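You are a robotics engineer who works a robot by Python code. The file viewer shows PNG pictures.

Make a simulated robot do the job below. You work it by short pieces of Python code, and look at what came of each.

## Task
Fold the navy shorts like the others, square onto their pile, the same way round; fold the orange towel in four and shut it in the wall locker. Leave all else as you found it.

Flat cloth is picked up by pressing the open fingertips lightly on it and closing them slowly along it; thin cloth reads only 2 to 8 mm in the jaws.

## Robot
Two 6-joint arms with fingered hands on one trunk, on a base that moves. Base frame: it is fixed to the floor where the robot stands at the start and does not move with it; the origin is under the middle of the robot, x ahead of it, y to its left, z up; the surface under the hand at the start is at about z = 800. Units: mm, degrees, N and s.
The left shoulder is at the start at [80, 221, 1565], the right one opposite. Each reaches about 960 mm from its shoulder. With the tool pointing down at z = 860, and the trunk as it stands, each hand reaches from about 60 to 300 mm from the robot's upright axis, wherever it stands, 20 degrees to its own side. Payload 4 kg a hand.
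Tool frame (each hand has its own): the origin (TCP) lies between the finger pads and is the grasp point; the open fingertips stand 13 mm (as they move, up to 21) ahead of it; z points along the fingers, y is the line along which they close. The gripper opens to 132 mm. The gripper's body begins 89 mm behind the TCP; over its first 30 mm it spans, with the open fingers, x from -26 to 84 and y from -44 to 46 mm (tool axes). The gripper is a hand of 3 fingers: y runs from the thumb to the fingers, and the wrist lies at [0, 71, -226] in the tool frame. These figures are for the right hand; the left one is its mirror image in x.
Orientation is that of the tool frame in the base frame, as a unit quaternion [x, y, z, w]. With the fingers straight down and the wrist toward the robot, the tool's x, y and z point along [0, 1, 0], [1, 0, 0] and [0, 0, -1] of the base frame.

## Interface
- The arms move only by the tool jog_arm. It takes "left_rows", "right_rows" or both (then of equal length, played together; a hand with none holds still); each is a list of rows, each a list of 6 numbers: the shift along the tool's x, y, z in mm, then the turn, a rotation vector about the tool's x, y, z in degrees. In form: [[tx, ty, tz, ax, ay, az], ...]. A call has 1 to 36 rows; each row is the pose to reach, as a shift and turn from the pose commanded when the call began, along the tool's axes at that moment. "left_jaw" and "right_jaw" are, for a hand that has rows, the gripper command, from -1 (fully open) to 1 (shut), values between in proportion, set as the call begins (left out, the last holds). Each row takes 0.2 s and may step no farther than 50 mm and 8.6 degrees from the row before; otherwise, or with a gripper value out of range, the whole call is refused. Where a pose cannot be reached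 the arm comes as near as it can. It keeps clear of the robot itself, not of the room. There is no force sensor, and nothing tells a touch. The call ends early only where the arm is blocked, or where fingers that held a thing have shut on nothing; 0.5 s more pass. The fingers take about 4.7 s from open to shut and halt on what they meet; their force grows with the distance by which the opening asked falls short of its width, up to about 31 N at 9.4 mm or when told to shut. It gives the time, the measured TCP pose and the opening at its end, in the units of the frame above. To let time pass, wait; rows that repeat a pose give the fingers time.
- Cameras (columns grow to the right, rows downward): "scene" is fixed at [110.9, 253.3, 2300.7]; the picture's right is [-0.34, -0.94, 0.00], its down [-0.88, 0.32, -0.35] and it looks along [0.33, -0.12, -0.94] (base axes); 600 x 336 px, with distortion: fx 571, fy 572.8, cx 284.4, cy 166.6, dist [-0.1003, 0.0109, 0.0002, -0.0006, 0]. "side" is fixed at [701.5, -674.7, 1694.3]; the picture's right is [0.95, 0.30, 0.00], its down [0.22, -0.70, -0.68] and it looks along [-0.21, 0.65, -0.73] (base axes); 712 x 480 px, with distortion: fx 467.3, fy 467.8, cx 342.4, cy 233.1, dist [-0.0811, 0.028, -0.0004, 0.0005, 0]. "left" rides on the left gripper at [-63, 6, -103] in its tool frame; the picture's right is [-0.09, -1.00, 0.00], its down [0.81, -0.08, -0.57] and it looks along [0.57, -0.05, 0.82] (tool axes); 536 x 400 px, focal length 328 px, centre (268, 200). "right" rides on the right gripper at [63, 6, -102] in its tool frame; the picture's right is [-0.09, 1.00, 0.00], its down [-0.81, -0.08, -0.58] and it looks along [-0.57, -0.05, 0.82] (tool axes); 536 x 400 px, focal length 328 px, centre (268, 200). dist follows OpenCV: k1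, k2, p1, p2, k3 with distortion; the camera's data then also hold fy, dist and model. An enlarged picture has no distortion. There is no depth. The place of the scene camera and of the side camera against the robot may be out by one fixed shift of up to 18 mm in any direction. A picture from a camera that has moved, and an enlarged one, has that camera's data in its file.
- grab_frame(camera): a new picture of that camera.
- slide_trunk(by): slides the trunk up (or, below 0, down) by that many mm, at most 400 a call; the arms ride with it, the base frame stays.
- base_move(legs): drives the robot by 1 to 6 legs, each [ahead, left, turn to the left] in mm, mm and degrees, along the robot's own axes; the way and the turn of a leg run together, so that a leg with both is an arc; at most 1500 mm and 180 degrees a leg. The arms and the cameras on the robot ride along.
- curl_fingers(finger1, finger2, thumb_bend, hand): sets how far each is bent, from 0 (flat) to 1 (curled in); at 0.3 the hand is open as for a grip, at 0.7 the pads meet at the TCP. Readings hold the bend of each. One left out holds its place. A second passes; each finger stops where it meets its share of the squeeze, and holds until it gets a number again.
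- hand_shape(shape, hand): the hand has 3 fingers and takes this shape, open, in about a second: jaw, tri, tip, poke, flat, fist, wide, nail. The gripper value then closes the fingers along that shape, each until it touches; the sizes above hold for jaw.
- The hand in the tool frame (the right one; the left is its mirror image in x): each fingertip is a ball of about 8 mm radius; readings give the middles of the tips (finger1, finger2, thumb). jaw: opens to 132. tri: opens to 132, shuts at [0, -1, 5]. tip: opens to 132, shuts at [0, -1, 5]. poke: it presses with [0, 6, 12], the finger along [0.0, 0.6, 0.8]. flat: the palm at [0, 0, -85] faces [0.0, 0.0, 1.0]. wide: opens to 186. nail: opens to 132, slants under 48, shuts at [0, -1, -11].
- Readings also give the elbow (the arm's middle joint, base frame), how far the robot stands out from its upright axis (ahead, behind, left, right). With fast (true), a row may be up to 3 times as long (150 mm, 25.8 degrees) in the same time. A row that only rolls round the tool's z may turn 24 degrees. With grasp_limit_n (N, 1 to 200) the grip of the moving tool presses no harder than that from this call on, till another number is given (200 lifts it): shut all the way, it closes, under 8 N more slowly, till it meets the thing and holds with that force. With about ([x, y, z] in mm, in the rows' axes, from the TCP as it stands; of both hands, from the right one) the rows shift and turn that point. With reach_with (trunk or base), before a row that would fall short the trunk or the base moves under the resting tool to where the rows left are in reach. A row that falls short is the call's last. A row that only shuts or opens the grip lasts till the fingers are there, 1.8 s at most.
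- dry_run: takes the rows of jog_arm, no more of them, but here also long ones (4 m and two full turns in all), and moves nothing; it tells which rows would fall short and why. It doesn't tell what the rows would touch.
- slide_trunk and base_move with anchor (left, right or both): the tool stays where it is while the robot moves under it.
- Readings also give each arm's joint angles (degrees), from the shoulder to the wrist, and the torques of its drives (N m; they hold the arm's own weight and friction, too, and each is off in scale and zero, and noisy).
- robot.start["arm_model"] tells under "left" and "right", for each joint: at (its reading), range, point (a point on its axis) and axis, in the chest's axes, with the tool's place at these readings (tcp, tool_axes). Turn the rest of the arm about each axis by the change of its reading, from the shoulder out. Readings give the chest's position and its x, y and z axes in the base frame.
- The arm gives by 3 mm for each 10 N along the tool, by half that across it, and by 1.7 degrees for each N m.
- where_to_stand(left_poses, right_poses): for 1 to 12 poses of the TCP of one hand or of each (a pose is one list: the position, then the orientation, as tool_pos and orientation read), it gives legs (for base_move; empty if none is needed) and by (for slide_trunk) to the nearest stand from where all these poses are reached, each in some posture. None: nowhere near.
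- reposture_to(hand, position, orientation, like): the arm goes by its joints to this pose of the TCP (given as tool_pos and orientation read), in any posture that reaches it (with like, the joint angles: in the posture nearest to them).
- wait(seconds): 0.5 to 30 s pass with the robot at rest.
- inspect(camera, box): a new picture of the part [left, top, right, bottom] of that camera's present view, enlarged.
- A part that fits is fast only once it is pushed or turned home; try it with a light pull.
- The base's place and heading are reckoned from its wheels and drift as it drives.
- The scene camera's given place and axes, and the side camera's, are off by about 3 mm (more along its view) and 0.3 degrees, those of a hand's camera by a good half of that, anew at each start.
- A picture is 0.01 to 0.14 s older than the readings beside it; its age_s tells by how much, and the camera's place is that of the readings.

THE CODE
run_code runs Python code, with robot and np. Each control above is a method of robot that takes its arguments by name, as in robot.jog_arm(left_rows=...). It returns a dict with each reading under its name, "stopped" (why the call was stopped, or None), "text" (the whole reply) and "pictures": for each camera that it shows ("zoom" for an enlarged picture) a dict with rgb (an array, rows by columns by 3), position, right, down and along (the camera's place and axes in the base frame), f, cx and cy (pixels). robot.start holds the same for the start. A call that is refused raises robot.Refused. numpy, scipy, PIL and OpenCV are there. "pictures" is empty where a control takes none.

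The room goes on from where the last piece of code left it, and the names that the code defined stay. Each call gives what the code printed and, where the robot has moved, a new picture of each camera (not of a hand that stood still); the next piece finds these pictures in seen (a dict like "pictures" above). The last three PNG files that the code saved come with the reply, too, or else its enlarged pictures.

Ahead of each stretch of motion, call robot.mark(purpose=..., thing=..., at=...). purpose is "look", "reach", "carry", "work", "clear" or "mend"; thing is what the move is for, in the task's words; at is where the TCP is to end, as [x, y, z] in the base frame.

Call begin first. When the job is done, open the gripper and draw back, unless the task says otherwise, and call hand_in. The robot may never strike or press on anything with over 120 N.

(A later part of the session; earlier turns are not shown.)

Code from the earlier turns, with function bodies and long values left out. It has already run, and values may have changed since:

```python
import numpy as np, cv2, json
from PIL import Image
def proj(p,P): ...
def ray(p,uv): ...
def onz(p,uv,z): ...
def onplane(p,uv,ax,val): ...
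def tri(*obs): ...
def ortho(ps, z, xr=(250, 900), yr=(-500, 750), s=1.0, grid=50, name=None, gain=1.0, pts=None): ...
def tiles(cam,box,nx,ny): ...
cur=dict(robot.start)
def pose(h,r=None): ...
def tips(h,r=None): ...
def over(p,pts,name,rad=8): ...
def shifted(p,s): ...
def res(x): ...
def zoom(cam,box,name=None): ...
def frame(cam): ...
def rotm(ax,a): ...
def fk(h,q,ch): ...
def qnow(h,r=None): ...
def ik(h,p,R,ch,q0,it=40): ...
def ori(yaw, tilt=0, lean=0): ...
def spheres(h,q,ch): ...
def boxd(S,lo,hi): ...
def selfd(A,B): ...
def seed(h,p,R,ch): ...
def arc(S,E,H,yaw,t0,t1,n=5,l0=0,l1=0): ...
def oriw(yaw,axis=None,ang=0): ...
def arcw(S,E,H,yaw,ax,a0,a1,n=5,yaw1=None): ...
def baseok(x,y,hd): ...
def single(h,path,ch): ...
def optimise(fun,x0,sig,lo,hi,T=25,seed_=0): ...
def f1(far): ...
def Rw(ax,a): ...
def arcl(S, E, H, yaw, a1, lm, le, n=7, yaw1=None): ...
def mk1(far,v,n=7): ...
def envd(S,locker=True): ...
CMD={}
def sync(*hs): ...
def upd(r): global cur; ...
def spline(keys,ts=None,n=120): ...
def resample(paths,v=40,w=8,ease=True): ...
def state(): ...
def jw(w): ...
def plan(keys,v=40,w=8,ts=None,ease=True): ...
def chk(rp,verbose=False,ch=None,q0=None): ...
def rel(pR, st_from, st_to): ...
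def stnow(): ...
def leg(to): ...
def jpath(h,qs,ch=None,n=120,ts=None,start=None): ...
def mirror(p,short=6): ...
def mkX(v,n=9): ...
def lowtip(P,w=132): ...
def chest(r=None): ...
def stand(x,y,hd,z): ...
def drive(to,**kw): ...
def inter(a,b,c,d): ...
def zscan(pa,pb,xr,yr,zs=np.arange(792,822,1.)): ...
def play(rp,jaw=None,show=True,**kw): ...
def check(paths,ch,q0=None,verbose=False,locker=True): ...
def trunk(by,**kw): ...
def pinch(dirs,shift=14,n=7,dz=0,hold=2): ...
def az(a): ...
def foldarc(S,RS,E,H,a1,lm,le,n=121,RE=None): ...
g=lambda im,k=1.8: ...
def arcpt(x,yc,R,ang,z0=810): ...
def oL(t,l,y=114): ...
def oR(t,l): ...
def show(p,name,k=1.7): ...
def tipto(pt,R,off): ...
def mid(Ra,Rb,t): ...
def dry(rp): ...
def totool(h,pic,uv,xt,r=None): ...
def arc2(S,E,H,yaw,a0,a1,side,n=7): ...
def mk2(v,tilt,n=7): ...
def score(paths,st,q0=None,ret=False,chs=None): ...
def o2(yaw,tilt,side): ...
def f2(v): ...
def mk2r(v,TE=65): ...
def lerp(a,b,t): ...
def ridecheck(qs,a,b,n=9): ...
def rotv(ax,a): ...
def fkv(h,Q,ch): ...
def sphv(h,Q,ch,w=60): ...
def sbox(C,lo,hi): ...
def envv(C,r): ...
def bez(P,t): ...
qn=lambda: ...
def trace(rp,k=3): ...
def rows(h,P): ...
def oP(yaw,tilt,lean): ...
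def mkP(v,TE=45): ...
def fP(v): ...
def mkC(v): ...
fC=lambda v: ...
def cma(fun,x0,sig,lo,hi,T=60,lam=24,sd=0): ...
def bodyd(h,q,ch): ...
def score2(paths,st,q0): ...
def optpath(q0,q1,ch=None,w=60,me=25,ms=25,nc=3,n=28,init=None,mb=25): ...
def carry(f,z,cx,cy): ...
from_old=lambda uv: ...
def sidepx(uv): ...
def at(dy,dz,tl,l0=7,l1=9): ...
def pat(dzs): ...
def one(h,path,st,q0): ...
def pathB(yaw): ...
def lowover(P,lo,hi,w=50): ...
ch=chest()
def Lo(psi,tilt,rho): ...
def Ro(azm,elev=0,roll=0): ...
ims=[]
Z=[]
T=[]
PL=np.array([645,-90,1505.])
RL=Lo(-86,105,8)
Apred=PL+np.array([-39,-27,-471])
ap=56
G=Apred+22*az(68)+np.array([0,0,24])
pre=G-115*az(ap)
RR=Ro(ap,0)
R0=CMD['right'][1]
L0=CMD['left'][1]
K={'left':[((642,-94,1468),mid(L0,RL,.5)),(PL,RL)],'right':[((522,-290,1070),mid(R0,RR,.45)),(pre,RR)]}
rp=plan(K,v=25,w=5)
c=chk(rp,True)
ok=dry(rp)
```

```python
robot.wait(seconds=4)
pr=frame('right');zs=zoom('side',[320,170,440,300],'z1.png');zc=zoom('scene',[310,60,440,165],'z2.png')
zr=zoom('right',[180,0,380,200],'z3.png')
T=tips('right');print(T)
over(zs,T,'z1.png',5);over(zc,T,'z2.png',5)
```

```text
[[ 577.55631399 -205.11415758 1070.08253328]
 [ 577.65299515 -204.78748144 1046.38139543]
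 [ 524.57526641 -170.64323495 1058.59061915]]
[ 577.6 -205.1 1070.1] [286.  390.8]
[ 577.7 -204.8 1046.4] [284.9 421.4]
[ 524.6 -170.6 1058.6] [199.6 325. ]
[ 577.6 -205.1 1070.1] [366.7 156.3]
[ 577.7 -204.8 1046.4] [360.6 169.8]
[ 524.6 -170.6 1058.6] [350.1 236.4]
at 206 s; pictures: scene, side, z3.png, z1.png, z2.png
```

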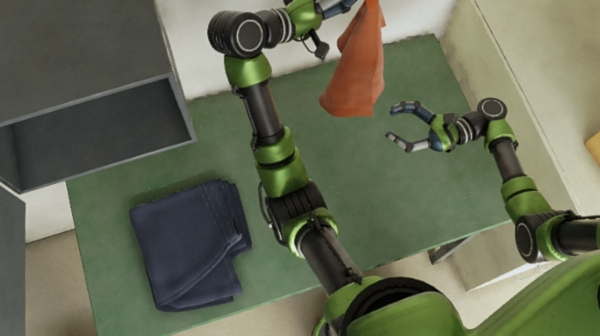

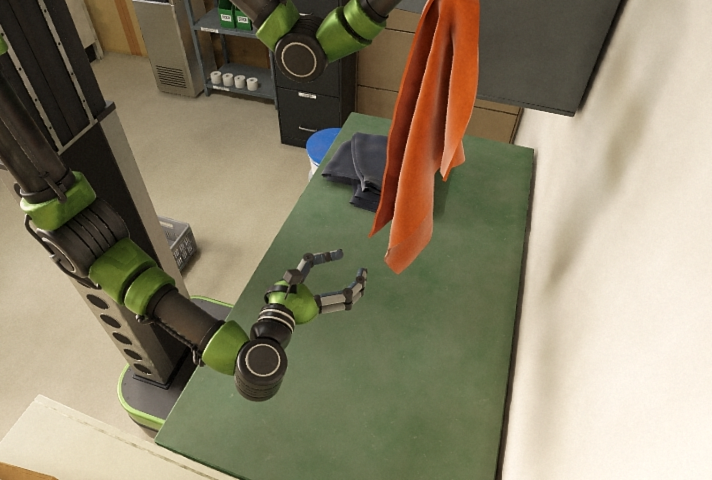

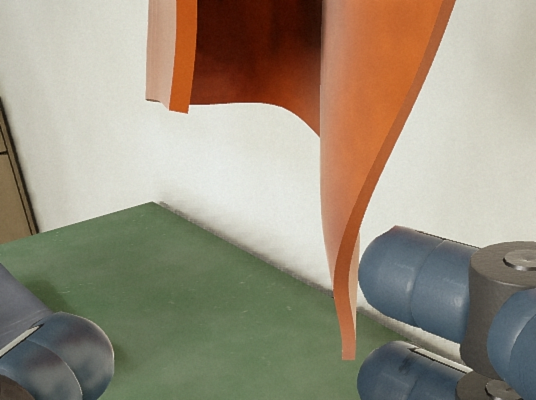

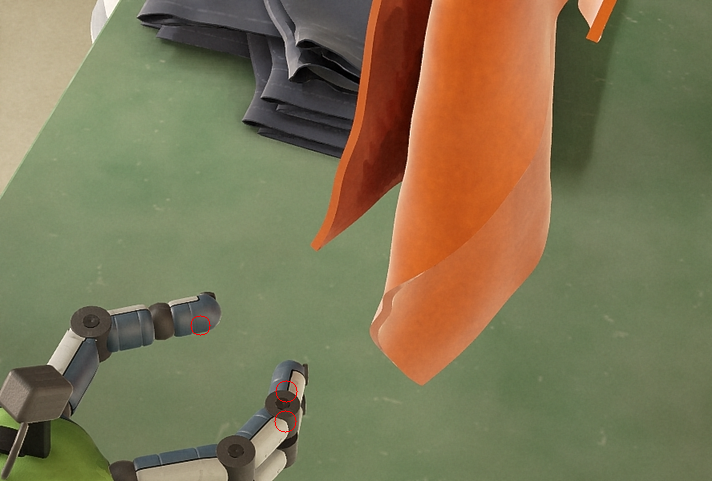

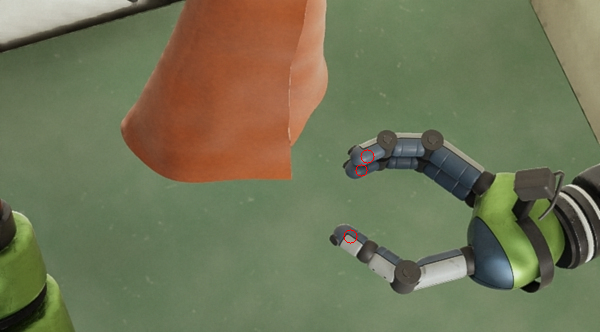

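```python
o1=tri((zs,(203,311)),(zc,(344,235)));o2_=tri((zs,(289,377)),(zc,(361,155)))
print(o1,o1[0]-T[2],o2_,o2_[0]-T[0])
OFF=((o1[0]-T[2])+(o2_[0]-T[0]))/2;print('true-odo',OFF)
zs_,zc_=shifted(zs,-OFF),shifted(zc,-OFF)
A=tri((zs_,(316,249)),(zc_,(291,179)),(zr,(179,112)));print('A',A, tri((zs_,(316,249)),(zr,(179,112))),tri((zs_,(316,249)),(zc_,(291,179))))
A=A[0]
print('AD',[tri((zc_,u),(zr,(150,100))) for u in [(220,181),(190,182),(160,178)]])
print('AD2',[ (onz(zc_,u,z).round()) for u in [(250,180),(200,182),(160,178)] for z in (A[2],A[2]-8)])
print('AB',[tri((zs_,u),(zr,(187,10))) for u in [(328,225),(334,205),(338,185)]])
print('D',tri((zs_,(421,385)),(zr,(348,358))))
print('mid lobe',[tri((zs_,u),(zr,(325,60))) for u in [(400,200),(395,240),(390,280)]],[tri((zs_,u),(zr,(430,50))) for u in [(420,272),(460,245),(490,215)]])
p,R=pose('right');print('A in tool',R.inv().apply(A-p))
```

```text
(array([ 525.1, -165.4, 1063.5]), [0.5, 0.5]) [0.52473359 5.24323495 4.90938085] (array([ 577.9, -200.1, 1074.5]), [0.5, 0.5]) [0.34368601 5.01415758 4.41746672]
true-odo [0.4342098  5.12869627 4.66342379]
A (array([ 570.3, -141.1, 1089.6]), [1.7, 0.7, 1.5]) (array([ 570.6, -141.6, 1090.1]), [1.5, 1.5]) (array([ 570.8, -141.3, 1087.6]), [0.5, 0.5])
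AD [(array([ 587. ,  -91.5, 1085.2]), [0.5, 0.5]), (array([ 595.9,  -71.4, 1081.1]), [0.0, 0.0]), (array([ 606.6,  -51.7, 1077.8]), [1.3, 1.3])]
AD2 [array([ 579., -112., 1090.]), array([ 582., -114., 1082.]), array([ 590.,  -76., 1090.]), array([ 593.,  -78., 1082.]), array([ 603.,  -49., 1090.]), array([ 606.,  -51., 1082.])]
AB [(array([ 575.6, -142.3, 1109. ]), [1.6, 1.6]), (array([ 577.7, -133. , 1110.1]), [1.5, 1.5]), (array([ 579.2, -124.5, 1111.5]), [5.0, 5.0])]
D (array([ 628.3, -131.4,  995.9]), [1.6, 1.6])
mid lobe [(array([ 611.9, -124.9, 1101. ]), [12.7, 12.7]), (array([ 609.9, -137.5, 1097.2]), [4.3, 4.3]), (array([ 607.8, -150.4, 1093.8]), [4.0, 4.0])] [(array([ 625.8, -156. , 1098.5]), [5.0, 5.0]), (array([ 641.5, -137.5, 1097.5]), [8.8, 8.8]), (array([ 653.5, -121.3, 1098. ]), [13.9, 13.9])]
A in tool [ 31.16913149 -10.62624349  53.72493082]
at 206 s; pictures: none, as the robot has not moved
```

```python
RG=Ro(65,0);G=np.array([579.,-126,1112])
K={'right':[((556,-181,1094),mid(CMD['right'][1],RG,.5)),(G-34*az(69)+[0,0,-1],RG),(G,RG)]}
rp=plan(K,v=12,w=4)
c=chk(rp);ok=dry(rp)
for p,R in rp['right']:print(p.round(), R.inv().apply(np.array([576,-138,1112])-p).round())
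if c and c['err']<1 and ok:
    robot.mark(purpose='reach',thing='orange towel',at=[579,-126,1112])
    r=play(rp,jaw={'right':jw(30)})
    zc=zoom('scene',[320,70,420,155],'z2.png');zs=zoom('side',[330,180,430,285],'z1.png')
```

```text
rows 10 {'err': 0.2, 'jm': 2, 'elbow': 71, 'sd': 279, 'ed': (67, 'cab')}
dry ok
[ 550. -191. 1064.] [48. -8. 58.]
[ 552. -189. 1076.] [36. -7. 56.]
[ 554. -185. 1087.] [25. -5. 52.]
[ 557. -179. 1097.] [15. -3. 45.]
[ 561. -171. 1105.] [ 7. -1. 37.]
[ 565. -162. 1110.] [ 2. -0. 26.]
[ 570. -151. 1111.] [ 1.  0. 14.]
[ 574. -139. 1112.] [0. 1. 2.]
[ 578. -130. 1112.] [ 0.  2. -8.]
[ 579. -126. 1112.] [  0.   2. -12.]
left [ 643.5  -89.4 1505.6] err [-1.5  0.6  0.6] 0.3 w 2.2 q [   3.   40.   99.   69. -104.  -51.] tipz [1502.7 1503.6 1486.7] tq [ 0.97 21.76  5.26  0.94  1.02  0.12]
right [ 576.8 -126.2 1112.5] err [-2.2 -0.2  0.5] 0.2 w 29.5 q [   4.   12.   72.   88. -109.   -6.] tipz [1116.5 1092.1 1104. ] tq [ 1.11 13.14  6.07  0.95 -0.16 -0.38]
at 210 s; pictures: scene, right, side, z2.png, z1.png
```

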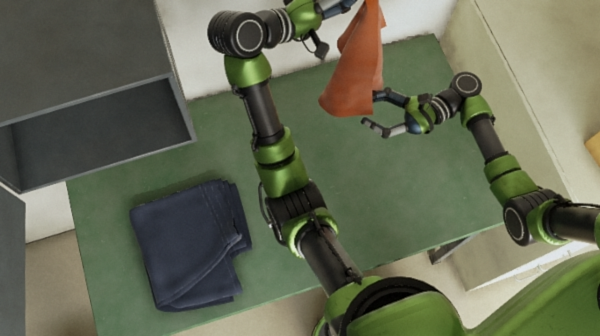

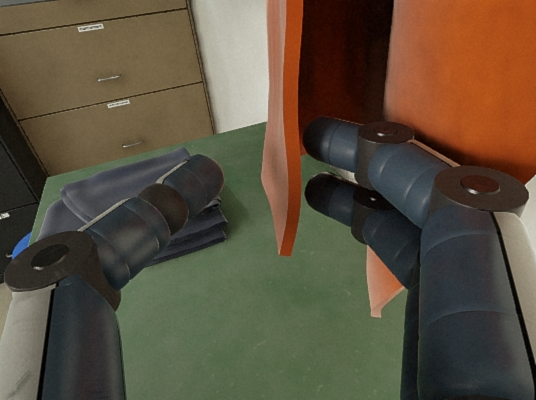

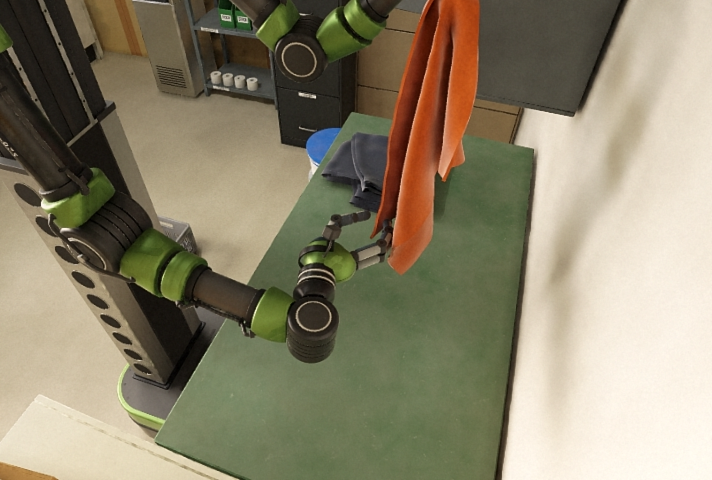

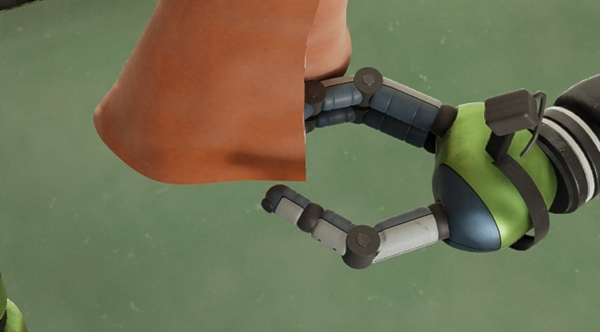

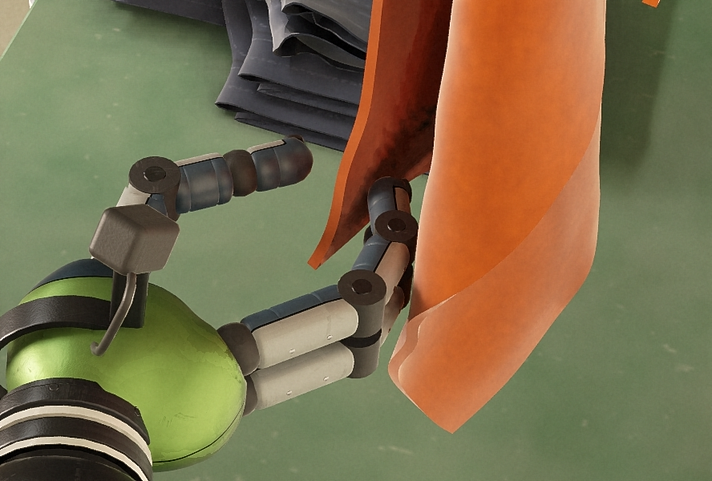

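```python
p,R=CMD['right'];yv=R.apply([0,1,0])
robot.mark(purpose='reach',thing='orange towel',at=[582,-127,1112])
r=play({'right':[(p+yv*s,R) for s in (1.5,3,4,4,4,4)]},jaw={'right':1})
print(cur['right_fingertips'],cur['right_bend'])
zr=zoom('right',[190,90,380,280],'z3.png')
L0=CMD['left'];R0=CMD['right'];RS=ori(0,60)
K={'left':[((630,-25,1455),mid(L0[1],RS,.33)),((610,50,1340),mid(L0[1],RS,.68)),((590,82,1185),RS)],
   'right':[((583,-190,1122),mid(R0[1],RS,.33)),((587,-260,1148),mid(R0[1],RS,.68)),((590,-300,1185),RS)]}
rp=plan(K,v=30,w=6)
print([round(float(np.linalg.norm(a[0]-b[0]))) for a,b in zip(rp['left'],rp['right'])])
c=chk(rp,True);ok=dry(rp)
```

```text
left [ 643.5  -89.5 1505.7] err [-1.5  0.5  0.7] 0.4 w 2.2 q [   3.   40.   99.   69. -104.  -51.] tipz [1502.8 1503.7 1486.8] tq [-0.05 21.42  5.52  0.95  1.06  0.05]
right [ 580.1 -127.7 1112.5] err [-2.5 -0.   0.5] 0.2 w 0.0 q [   4.   13.   71.   88. -109.   -6.] tipz [1116.3 1091.8 1104.6] tq [ 0.94 13.38  5.62  0.86 -0.09 -0.43]
[[11.8, 7.1, 7.1], [-12.7, 7.6, 7.3], [0.1, -11.0, 5.8]] [0.7, 0.69, 0.7]
[398, 394, 389, 383, 378, 374, 371, 368, 366, 366, 366, 365, 365, 367, 371, 375, 380, 382]
0 l [ 644.  -84. 1503.] [   4.   40.  100.   67. -105.  -48.] 0.2 65 locker | 0 r [ 583. -133. 1112.] [   5.   12.   73.   86. -109.   -5.] 0.0 137 cab | self 287
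1 l [ 641.  -73. 1497.] [   5.   38.  105.   65. -106.  -43.] 0.0 63 locker | 1 r [ 583. -144. 1113.] [   6.   11.   79.   81. -108.   -3.] 0.0 141 cab | self 296
2 l [ 639.  -61. 1488.] [   6.   36.  110.   62. -107.  -38.] 0.0 66 locker | 2 r [ 583. -156. 1115.] [   7.    9.   85.   77. -108.   -1.] 0.0 149 cab | self 302
3 l [ 636.  -49. 1478.] [   6.   34.  114.   58. -109.  -34.] 0.0 72 locker | 3 r [ 583. -168. 1117.] [   8.    8.   90.   72. -108.    0.] 0.0 160 cab | self 302
4 l [ 633.  -36. 1466.] [   7.   32.  117.   55. -111.  -30.] 0.0 81 locker | 4 r [ 583. -179. 1120.] [   8.    7.   94.   67. -108.    2.] 0.0 169 cab | self 301
5 l [ 630.  -24. 1454.] [   7.   30.  121.   51. -113.  -26.] 0.0 92 locker | 5 r [ 583. -191. 1122.] [   9.    6.   99.   63. -108.    3.] 0.0 169 cab | self 298
6 l [ 627.  -10. 1439.] [   8.   28.  124.   48. -114.  -23.] 0.0 103 locker | 6 r [ 583. -203. 1125.] [   9.    5.  103.   58. -109.    4.] 0.0 169 cab | self 296
7 l [ 623.    4. 1421.] [   8.   26.  127.   43. -115.  -20.] 5.7 113 locker | 7 r [ 584. -217. 1129.] [   9.    5.  107.   53. -109.    4.] 0.0 169 cab | self 296
8 l [ 620.   19. 1401.] [   8.   23.  129.   39. -115.  -18.] 12.4 122 locker | 8 r [ 585. -230. 1134.] [   8.    4.  110.   47. -110.    5.] 0.0 169 cab | self 296
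9 l [ 616.   32. 1379.] [   8.   20.  131.   34. -115.  -16.] 16.7 132 locker | 9 r [ 586. -242. 1139.] [   8.    4.  113.   42. -110.    5.] 0.0 169 cab | self 293
10 l [ 612.   44. 1355.] [   7.   18.  132.   29. -115.  -15.] 18.2 138 locker | 10 r [ 587. -254. 1144.] [   7.    4.  116.   36. -111.    5.] 0.0 170 cab | self 284
11 l [ 609.   53. 1331.] [   6.   15.  133.   23. -115.  -13.] 17.1 142 locker | 11 r [ 587. -263. 1150.] [   6.    3.  119.   30. -111.    5.] 0.0 171 cab | self 271
12 l [ 605.   61. 1305.] [   4.   12.  134.   18. -115.  -11.] 12.4 148 locker | 12 r [ 588. -272. 1156.] [   4.    3.  122.   24. -111.    5.] 0.0 173 cab | self 257
13 l [ 601.   68. 1277.] [   2.    9.  133.   12. -115.   -8.] 4.5 149 locker | 13 r [ 588. -281. 1163.] [   2.    3.  124.   18. -111.    5.] 0.0 174 cab | self 243
14 l [ 598.   74. 1249.] [  -0.    7.  132.    7. -114.   -5.] 0.0 150 locker | 14 r [ 589. -288. 1170.] [   0.    2.  125.   12. -111.    4.] 0.0 176 cab | self 231
15 l [ 594.   79. 1220.] [  -3.    4.  130.    3. -112.   -1.] 0.0 152 locker | 15 r [ 589. -294. 1177.] [  -2.    2.  127.    6. -110.    4.] 0.0 177 cab | self 220
16 l [ 591.   81. 1195.] [  -5.    3.  128.   -1. -110.    3.] 0.0 154 locker | 16 r [ 590. -298. 1183.] [  -4.    2.  128.    0. -110.    4.] 0.0 178 cab | self 211
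17 l [ 590.   82. 1185.] [  -5.    2.  127.   -2. -110.    4.] 0.2 155 locker | 17 r [ 590. -300. 1185.] [  -5.    2.  128.   -2. -110.    4.] 0.1 179 cab | self 208
rows 18 {'err': 18.2, 'jm': 0, 'elbow': 73, 'sd': 208, 'ed': (63, 'locker')}
left hand would fall short: row 9, 10, 11, 12, 13 (row 9: joint 5 at its end (1 is at the shoulder); short by 16.0 mm and 4.0 degrees; another posture of the arm reaches the last pose; with reach_with the robot looks for a place from which the rows are in reach)
left fingertips at the last pose, as now bent (base frame): [[596.0, 70.0, 1187.0], [595.0, 94.0, 1186.0], [584.0, 82.0, 1175.0]]
right fingertips at the last pose, as now bent (base frame): [[597.0, -288.0, 1189.0], [598.0, -312.0, 1188.0], [587.0, -300.0, 1174.0]]
at 212 s; pictures: scene, right, side, z3.png
```

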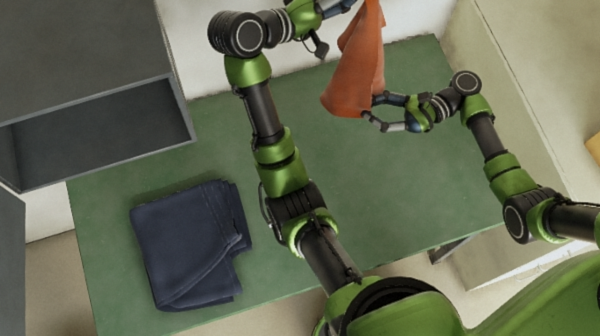

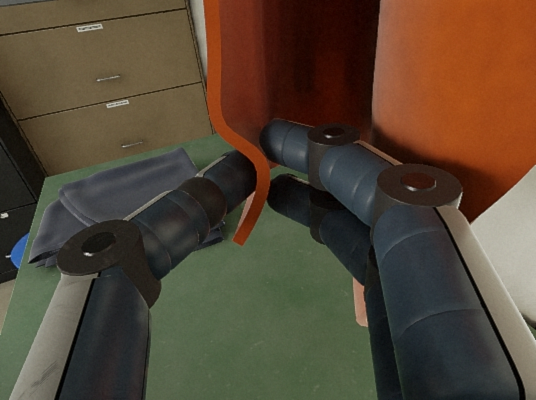

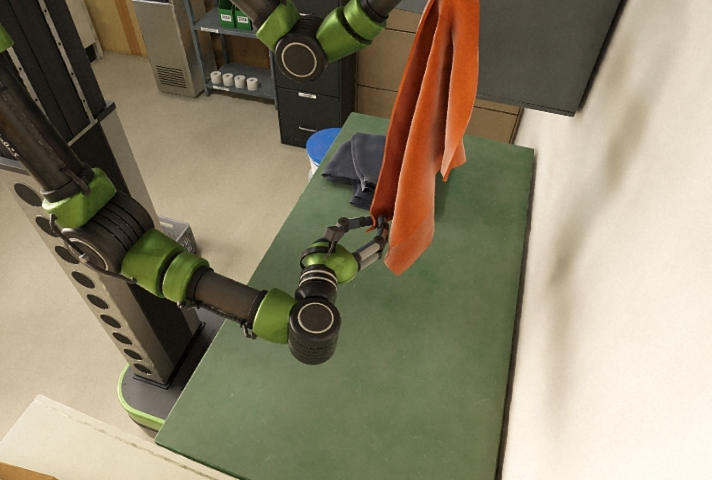

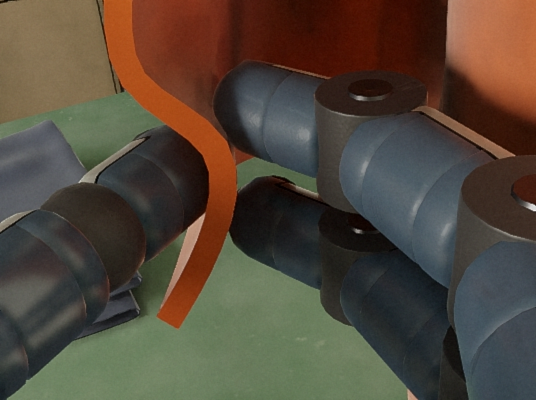

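```python
RS=ori(0,62)
K={'left':[((640,-25,1450),Lo(-56,98,5)),((625,50,1335),Lo(-26,84,2)),((610,84,1175),RS)],
   'right':[((590,-190,1120),mid(R0[1],RS,.33)),((600,-260,1143),mid(R0[1],RS,.68)),((610,-302,1175),RS)]}
rp=plan(K,v=28,w=6)
print([round(float(np.linalg.norm(a[0]-b[0]))) for a,b in zip(rp['left'],rp['right'])])
c=chk(rp);ok=dry(rp)
if c and c['err']<1 and c['ed'][0]>20 and ok:
    robot.mark(purpose='work',thing='orange towel',at=[610,84,1175])
    r=play(rp)
    robot.wait(seconds=3)
```

```text
[398, 394, 388, 382, 377, 372, 369, 366, 365, 365, 365, 365, 366, 368, 370, 374, 379, 384, 386]
rows 19 {'err': 0.2, 'jm': 6, 'elbow': 73, 'sd': 212, 'ed': (60, 'locker')}
dry ok
left [ 608.4   84.1 1175.4] err [-1.6  0.1  0.4] 0.3 w 2.2 q [  -5.    2.  124.   -2. -104.    4.] tipz [1169.3 1167.5 1155.8] tq [ 1.1  10.99  6.24  0.09  0.68  0.03]
right [ 608.1 -302.  1175.8] err [-1.9  0.   0.8] 0.3 w 0.0 q [  -4.    2.  124.   -2. -104.    4.] tipz [1170.9 1170.8 1156.8] tq [ 1.290e+00  1.003e+01  5.660e+00 -1.000e-02  6.800e-01 -2.700e-01]
at 220 s; pictures: scene, right, left, side
```

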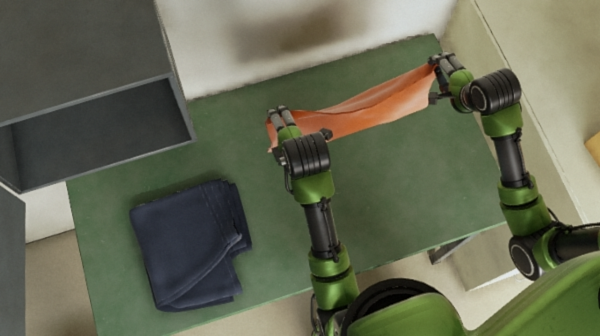

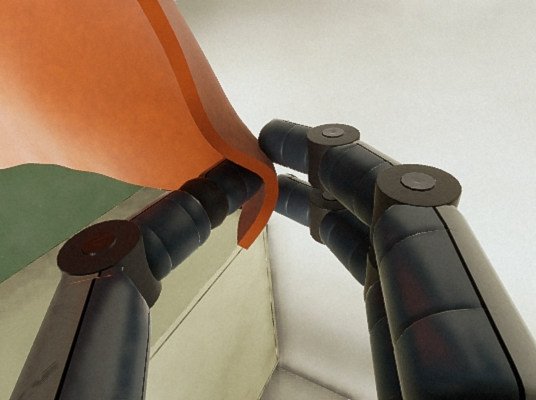

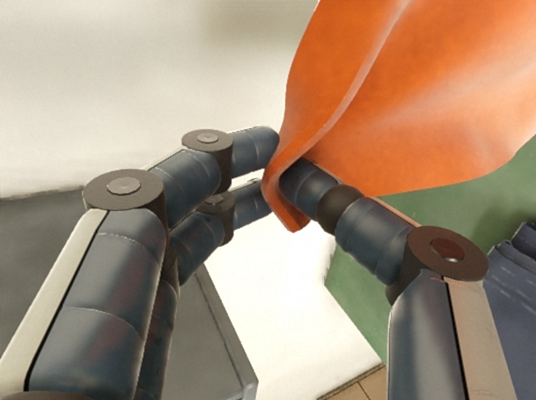

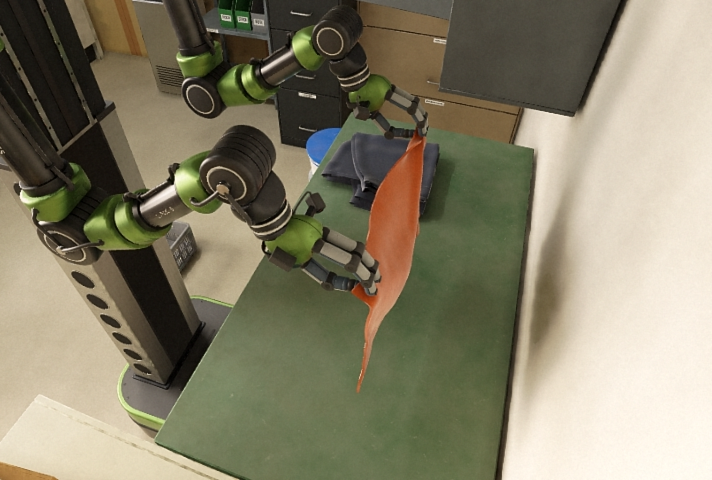

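```python
zs=zoom('side',[250,110,530,400],'z1.png');zc=zoom('scene',[255,45,465,165],'z2.png')
```

```text
at 221 s; pictures: z1.png, z2.png
```

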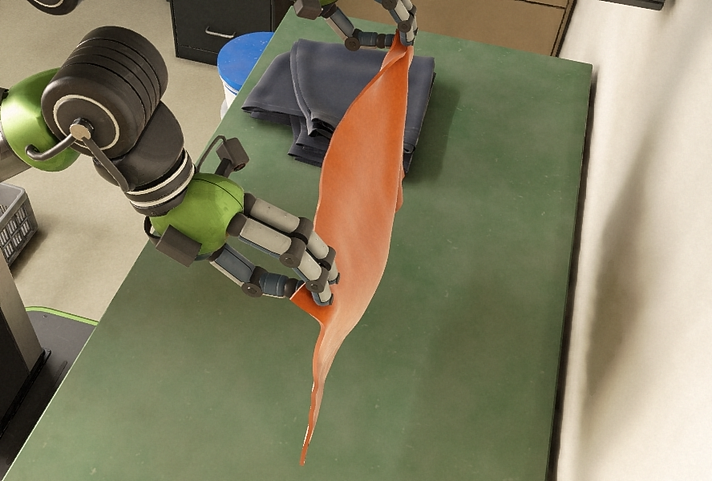

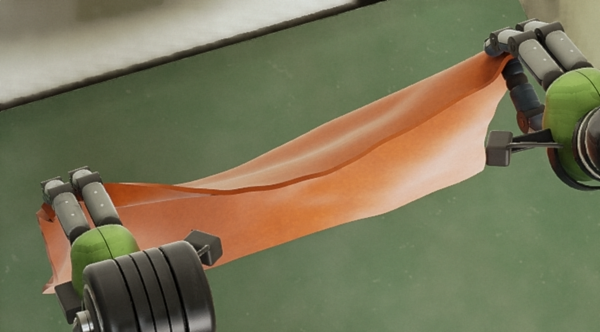

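```python
zs_,zc_=shifted(zs,-OFF),shifted(zc,-OFF)
print('D',tri((zs_,(302,464)),(zc_,(483,171))))
print('C',tri((zs_,(397,213)),(zc_,(43,293))))
print('Acorner',onz(zs_,(293,296),1172))
# top edge: intersect scene rays with the side-view curve
sideC=np.array([(396,42),(385,65),(362,95),(340,125),(325,158),(318,195),(314,228)],float)
t=np.linspace(0,len(sideC)-1,120);SC=np.c_[np.interp(t,range(len(sideC)),sideC[:,0]),np.interp(t,range(len(sideC)),sideC[:,1])]
E=[]
for u in [(150,186),(200,191),(250,189),(300,180),(350,162),(400,135),(450,105)]:
    b=min((tri((zs_,tuple(s)),(zc_,u)) for s in SC),key=lambda x:x[1][0]);print(u,b);E.append(b[0])
E=np.array([pose('left')[0]+[-12,0,3]]+E+[pose('right')[0]+[-12,0,3]])
print('edge length between the hands',np.linalg.norm(np.diff(E,axis=0),axis=1).sum())
for u in [(120,275),(215,262),(300,237),(380,212),(440,188)]: print(onz(zc_,u,890).round())
```

```text
D (array([ 614.4, -345.9,  919.5]), [1.0, 1.0])
C (array([645.3,  92.5, 868.2]), [11.5, 11.5])
Acorner [ 592.65606207 -317.47138515 1172.        ]
(150, 186) (array([ 597.4,   17.3, 1169. ]), [0.3, 0.3])
(200, 191) (array([ 584.5,  -21.2, 1158.5]), [0.2, 0.2])
(250, 189) (array([ 574.6,  -61.2, 1153.5]), [0.3, 0.3])
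(300, 180) (array([ 570.1, -103.1, 1150.8]), [0.2, 0.2])
(350, 162) (array([ 572.5, -148.9, 1147.8]), [0.0, 0.0])
(400, 135) (array([ 580. , -196. , 1151.3]), [0.0, 0.0])
(450, 105) (array([ 586.3, -237.8, 1168.9]), [2.3, 2.3])
edge length between the hands 398.4074639744085
[641.  22. 890.]
[622. -70. 890.]
[ 619. -159.  890.]
[ 618. -244.  890.]
[ 622. -311.  890.]
at 221 s; pictures: none, as the robot has not moved
```

```python
print('C',onz(zc_,(43,293),915).round())
yl,yr=90,-308
def both(L): return {'left':[((x,yl,z),ori(0,t)) for x,z,t in L],'right':[((x,yr,z),ori(0,t)) for x,z,t in L]}
K=both([(535,1140,62),(488,1098,62),(492,1062,60),(545,1015,56),(610,965,52),(672,925,50)])
rp=plan(K,v=22,w=5)
c=chk(rp,True);ok=dry(rp)
```

```text
C [638. 101. 915.]
0 l [ 600.   85. 1171.] [  -5.    1.  125.   -2. -104.    4.] 0.1 149 locker | 0 r [ 600. -303. 1171.] [  -4.    1.  125.   -2. -104.    4.] 0.1 178 cab | self 214
1 l [ 581.   87. 1164.] [  -5.   -2.  127.   -2. -103.    4.] 0.0 155 locker | 1 r [ 581. -305. 1164.] [  -4.   -2.  127.   -2. -103.    4.] 0.0 177 cab | self 218
2 l [ 562.   89. 1155.] [  -5.   -6.  129.   -2. -102.    4.] 0.0 163 locker | 2 r [ 562. -307. 1155.] [  -4.   -6.  129.   -2. -102.    4.] 0.0 179 cab | self 221
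3 l [ 544.   90. 1145.] [  -5.   -9.  131.   -2. -100.    4.] 0.0 172 locker | 3 r [ 544. -308. 1145.] [  -4.  -10.  131.   -2. -100.    4.] 0.0 184 cab | self 224
4 l [ 526.   90. 1134.] [ -5. -13. 132.  -2. -97.   4.] 0.0 182 locker | 4 r [ 526. -308. 1134.] [ -4. -13. 132.  -2. -97.   4.] 0.0 192 cab | self 224
5 l [ 509.   90. 1122.] [ -5. -16. 133.  -2. -94.   5.] 0.0 194 locker | 5 r [ 509. -308. 1122.] [ -5. -17. 133.  -2. -94.   4.] 0.0 202 cab | self 224
6 l [ 493.   90. 1109.] [ -6. -20. 133.  -2. -91.   5.] 0.0 206 locker | 6 r [ 493. -308. 1109.] [ -5. -20. 133.  -2. -91.   5.] 0.0 213 cab | self 224
7 l [ 488.   90. 1089.] [ -6. -21. 131.  -2. -88.   5.] 0.0 211 locker | 7 r [ 488. -308. 1089.] [ -5. -22. 131.  -2. -88.   5.] 0.0 209 cab | self 224
8 l [ 491.   90. 1068.] [ -6. -21. 128.  -2. -86.   5.] 0.0 213 locker | 8 r [ 491. -308. 1068.] [ -5. -21. 128.  -2. -86.   5.] 0.0 203 cab | self 224
9 l [ 500.   90. 1050.] [ -5. -19. 124.  -2. -86.   5.] 0.3 211 locker | 9 r [ 500. -308. 1050.] [ -5. -19. 124.  -1. -86.   5.] 0.3 198 cab | self 224
10 l [ 516.   90. 1037.] [ -5. -16. 120.  -2. -86.   5.] 0.0 204 locker | 10 r [ 516. -308. 1037.] [ -4. -17. 120.  -1. -86.   4.] 0.0 196 cab | self 224
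11 l [ 533.   90. 1024.] [ -5. -13. 116.  -1. -86.   4.] 0.0 199 locker | 11 r [ 533. -308. 1024.] [ -4. -14. 116.  -1. -86.   4.] 0.0 193 cab | self 224
12 l [ 549.   90. 1012.] [ -4. -10. 112.  -1. -86.   4.] 0.0 195 locker | 12 r [ 549. -308. 1012.] [ -4. -11. 112.  -1. -86.   4.] 0.0 186 cab | self 224
13 l [565.  90. 998.] [ -4.  -7. 107.  -1. -85.   4.] 0.0 193 locker | 13 r [ 565. -308.  998.] [ -3.  -8. 107.  -1. -85.   4.] 0.0 181 cab | self 224
14 l [582.  90. 986.] [ -4.  -4. 102.  -1. -85.   4.] 0.0 183 locker | 14 r [ 582. -308.  986.] [ -3.  -5. 103.  -1. -85.   3.] 0.0 178 cab | self 224
15 l [599.  90. 973.] [ -4.  -1.  97.  -1. -84.   3.] 0.0 169 locker | 15 r [ 599. -308.  973.] [ -3.  -2.  98.  -1. -84.   3.] 0.0 177 cab | self 224
16 l [616.  90. 961.] [ -4.   2.  92.  -1. -82.   3.] 0.0 157 locker | 16 r [ 616. -308.  961.] [ -3.   1.  93.  -1. -82.   3.] 0.0 177 cab | self 224
17 l [633.  90. 949.] [ -3.   5.  87.  -1. -81.   3.] 0.0 146 locker | 17 r [ 633. -308.  949.] [ -3.   4.  87.  -1. -81.   3.] 0.0 177 table | self 224
18 l [651.  90. 938.] [ -3.   8.  81.  -1. -79.   3.] 0.0 137 locker | 18 r [ 651. -308.  938.] [ -3.   8.  82.  -0. -79.   3.] 0.0 166 table | self 224
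19 l [666.  90. 929.] [ -3.  11.  76.  -1. -77.   3.] 0.0 130 locker | 19 r [ 666. -308.  929.] [ -2.  11.  77.  -0. -77.   3.] 0.0 158 table | self 224
20 l [672.  90. 925.] [ -3.  12.  74.  -1. -76.   3.] 0.1 128 locker | 20 r [ 672. -308.  925.] [ -2.  12.  74.  -0. -76.   3.] 0.1 154 table | self 224
rows 21 {'err': 0.3, 'jm': 11, 'elbow': 74, 'sd': 214, 'ed': (128, 'locker')}
dry ok
at 221 s; pictures: scene, side
```

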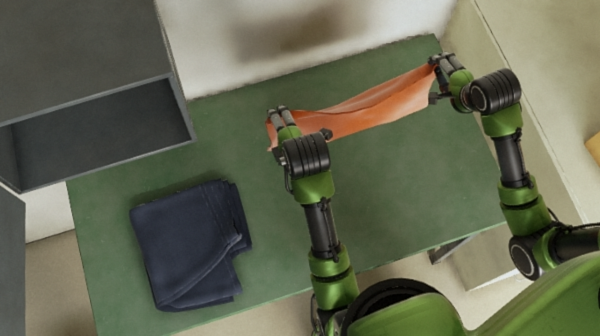

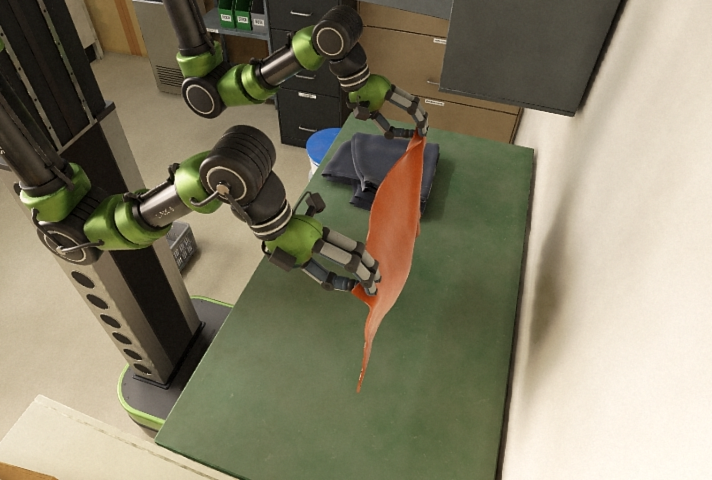

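```python
K=both([(535,1140,62),(484,1102,61),(487,1072,59),(545,1025,56),(615,970,52),(686,925,50)])
rp=plan(K,v=22,w=5)
c=chk(rp);ok=dry(rp)
if c and c['err']<1 and c['ed'][0]>20 and ok:
    robot.mark(purpose='work',thing='orange towel',at=[686,90,925])
    r=play(rp)
    zs=zoom('side',[260,180,520,440],'z1.png');zc=zoom('scene',[240,60,480,210],'z2.png')
```

```text
rows 21 {'err': 0.1, 'jm': 11, 'elbow': 71, 'sd': 214, 'ed': (123, 'locker')}
dry ok
left [685.5  89.9 926.1] err [-0.5 -0.1  1.1] 0.4 w 2.2 q [ -3.  14.  71.  -1. -75.   3.] tipz [918.6 916.8 907.5] tq [ 0.64 15.64  6.18  0.    0.7   0.14]
right [ 683.7 -308.3  925.4] err [-2.3 -0.3  0.4] 0.2 w 0.0 q [ -2.  14.  72.  -0. -76.   2.] tipz [918.6 918.5 906.6] tq [ 0.66 15.08  6.17 -0.14  0.49 -0.17]
at 226 s; pictures: scene, right, left, side, z1.png, z2.png
```

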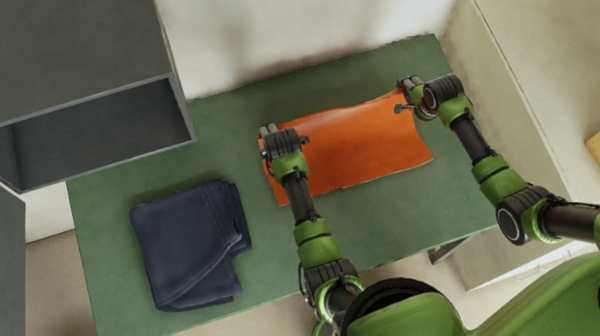

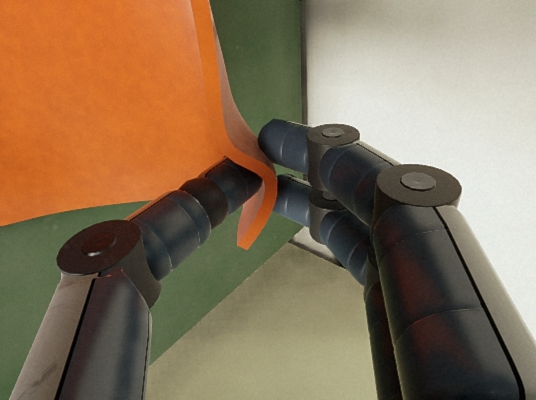

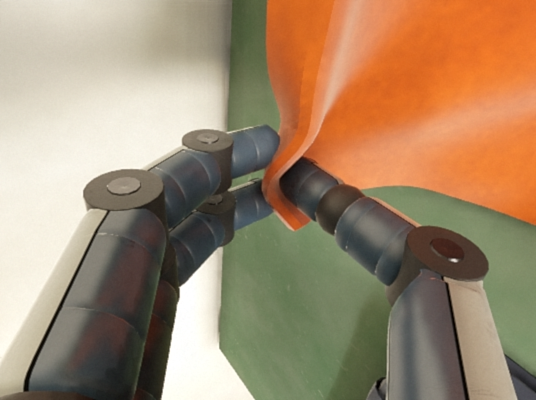

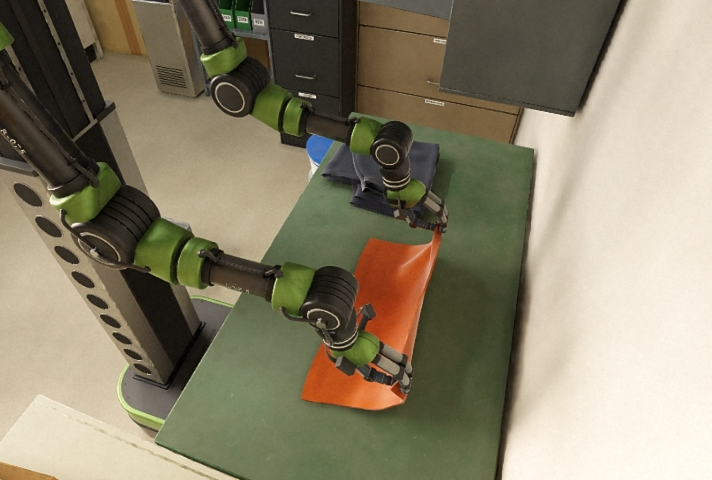

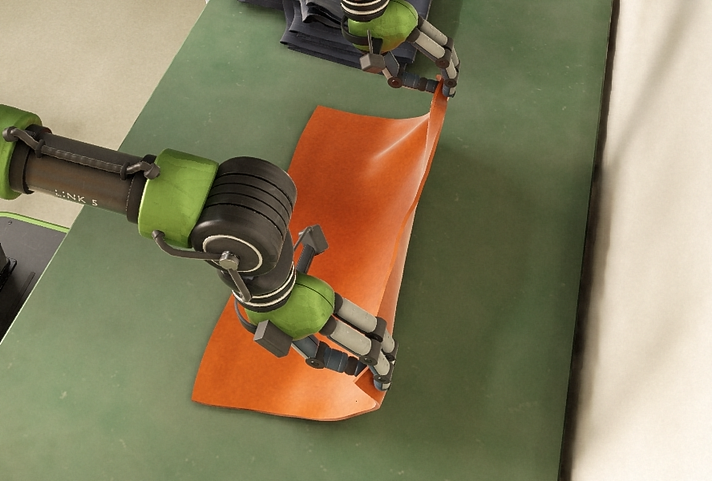

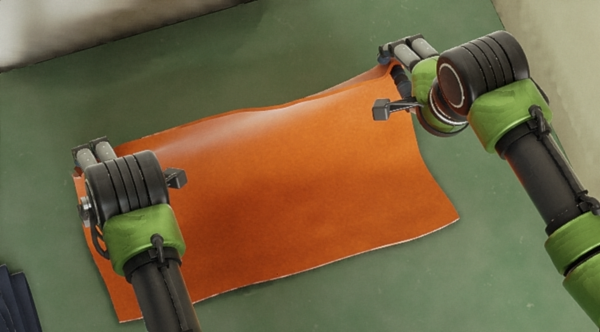

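```python
zs_,zc_=shifted(zs,-OFF),shifted(zc,-OFF)
Dc=tri((zs_,(192,401)),(zc_,(459,219)));Cc=tri((zs_,(318,106)),(zc_,(120,322)))
print('D',Dc,'C',Cc,np.linalg.norm(Dc[0]-Cc[0]))
ortho([zc_],806,(440,760),(-400,170),s=2,grid=50,name='o.png')
za=zoom('side',[380,360,430,415],'z1.png');zb=zoom('side',[420,205,470,255],'z2.png')
pr=frame('right');pl=frame('left')
```

```text
D (array([ 501.6, -343.6,  803.4]), [0.3, 0.3]) C (array([517.6, 111.5, 804.5]), [0.5, 0.5]) 455.3824985657661
at 226 s; pictures: o.png, z1.png, z2.png
```

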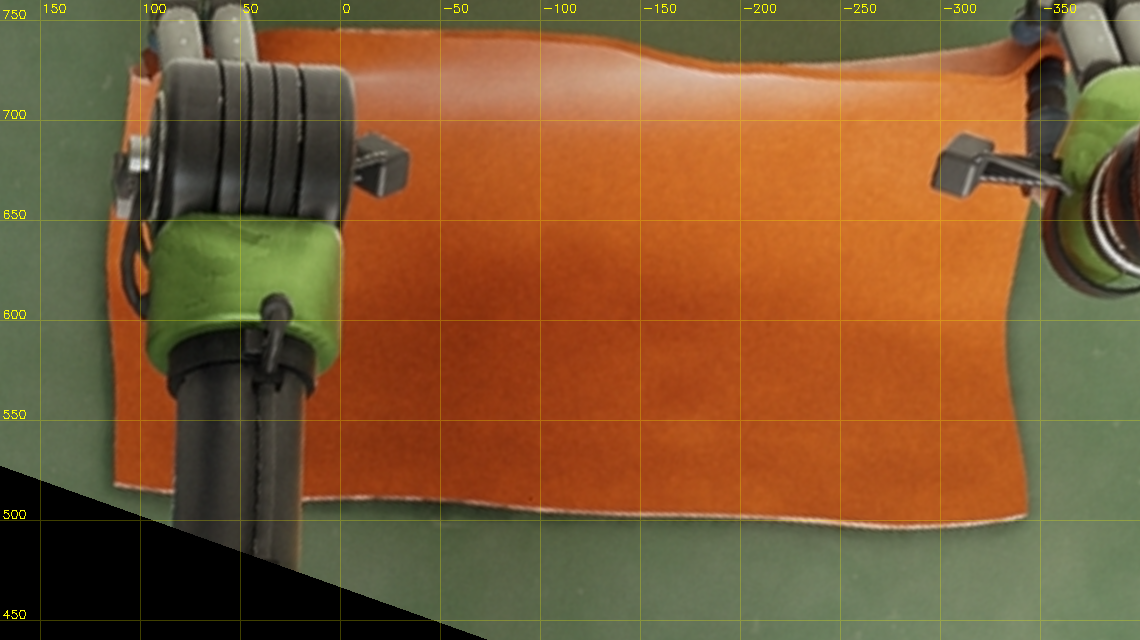

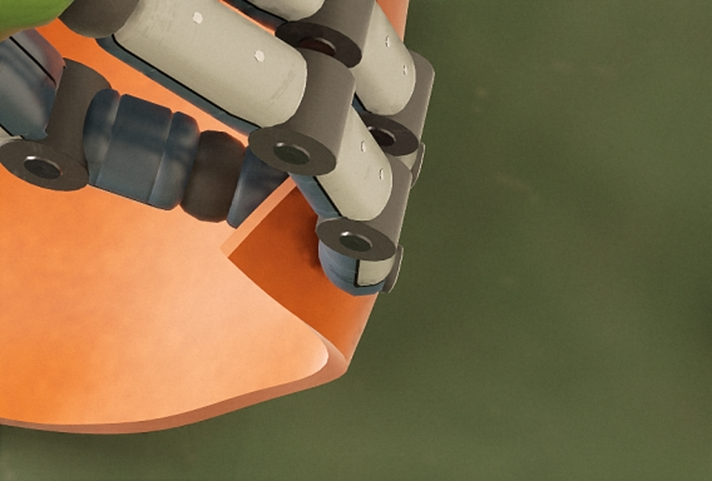

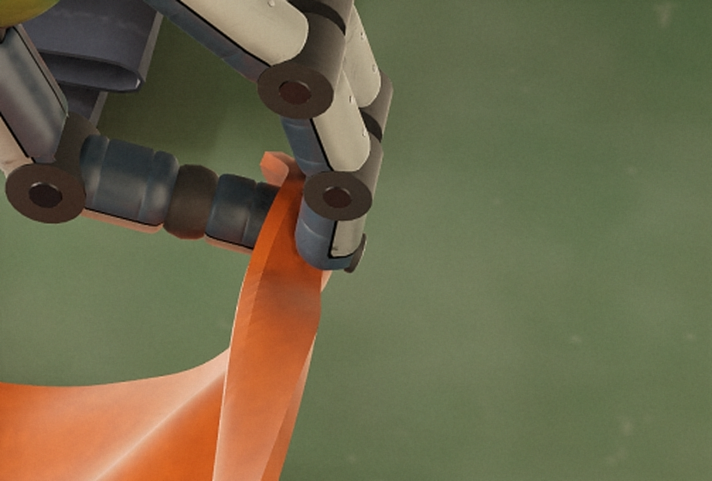

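```python
Aq=tri((shifted(za,-OFF),(226,251)),(pr,(244,247)));Bq=tri((shifted(zb,-OFF),(266,157)),(pl,(302,228)))
for h,q in (('right',Aq),('left',Bq)):
    p,R=pose(h);print(h,q,R.inv().apply(q[0]-p).round(1),np.round(cur[h+'_fingertips'],1).tolist())
zl=zoom('left',[230,110,350,250],'z1.png');zr=zoom('right',[190,120,310,260],'z2.png')
```

```text
right (array([ 666.6, -327.1,  926.1]), [0.2, 0.2]) [-18.8 -10.4 -13.6] [[11.6, 7.0, 6.5], [-12.3, 6.9, 6.5], [-0.3, -9.6, 5.4]]
left (array([670.9, 105.6, 919.4]), [0.3, 0.3]) [ 15.7 -14.5  -7. ] [[-13.2, 4.6, 4.7], [11.5, 2.7, 5.4], [0.9, -12.1, 2.0]]
at 226 s; pictures: z1.png, z2.png
```

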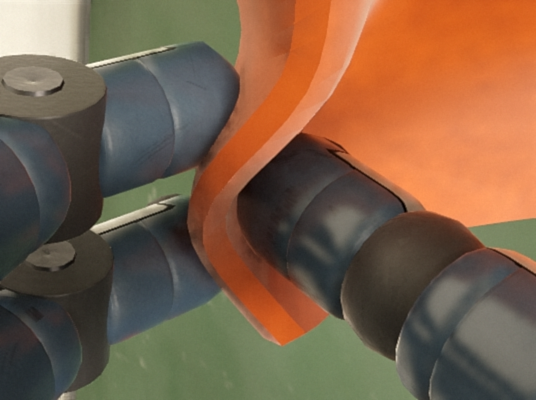

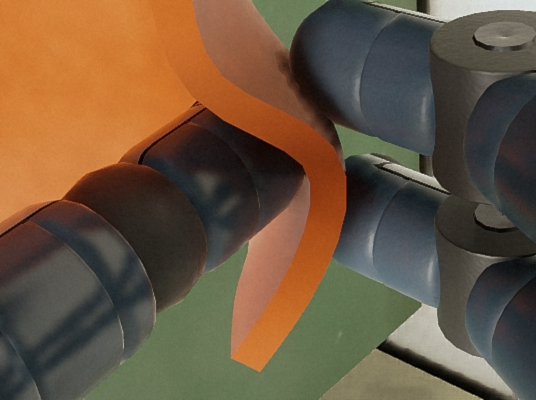

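```python
def K2(L):
    return {'left':[((x+6*f,90-5*f,z),ori(-2*f,t)) for x,z,t,f in L],'right':[((x-5.5*f,-308-9*f,z),ori(-2*f,t)) for x,z,t,f in L]}
K=K2([(640,931,50,.4),(590,911,52,.8),(549,873,54,1),(525,832,55,1)])
rp=plan(K,v=18,w=5)
c=chk(rp);ok=dry(rp)
if c and c['err']<1 and c['ed'][0]>20 and ok:
    robot.mark(purpose='work',thing='orange towel',at=[531,85,832])
    r=play(rp)
    zs=zoom('side',[260,180,520,440],'z1.png');zc=zoom('scene',[240,70,480,220],'z2.png')
    ortho([shifted(zc,-OFF)],812,(440,720),(-400,170),s=2,grid=50,name='o.png',pts=[Dc[0],Cc[0]])
```

```text
rows 13 {'err': 0.1, 'jm': 36, 'elbow': 73, 'sd': 224, 'ed': (53, 'table')}
dry ok
left [530.5  85.3 832.7] err [-0.5  0.3  0.7] 0.3 w 2.2 q [ -4.  -8.  79.  -1. -56.   3.] tipz [825.8 823.8 813.7] tq [ 1.36  6.35  6.2  -0.02  0.76  0.04]
right [ 517.1 -317.1  832.6] err [-2.4 -0.1  0.6] 0.2 w 0.0 q [ -3. -10.  81.  -2. -56.   6.] tipz [826.6 826.6 813.6] tq [ 1.22  5.58  5.44 -0.1   0.51 -0.19]
at 229 s; pictures: scene, right, left, side, z1.png, z2.png, o.png
```

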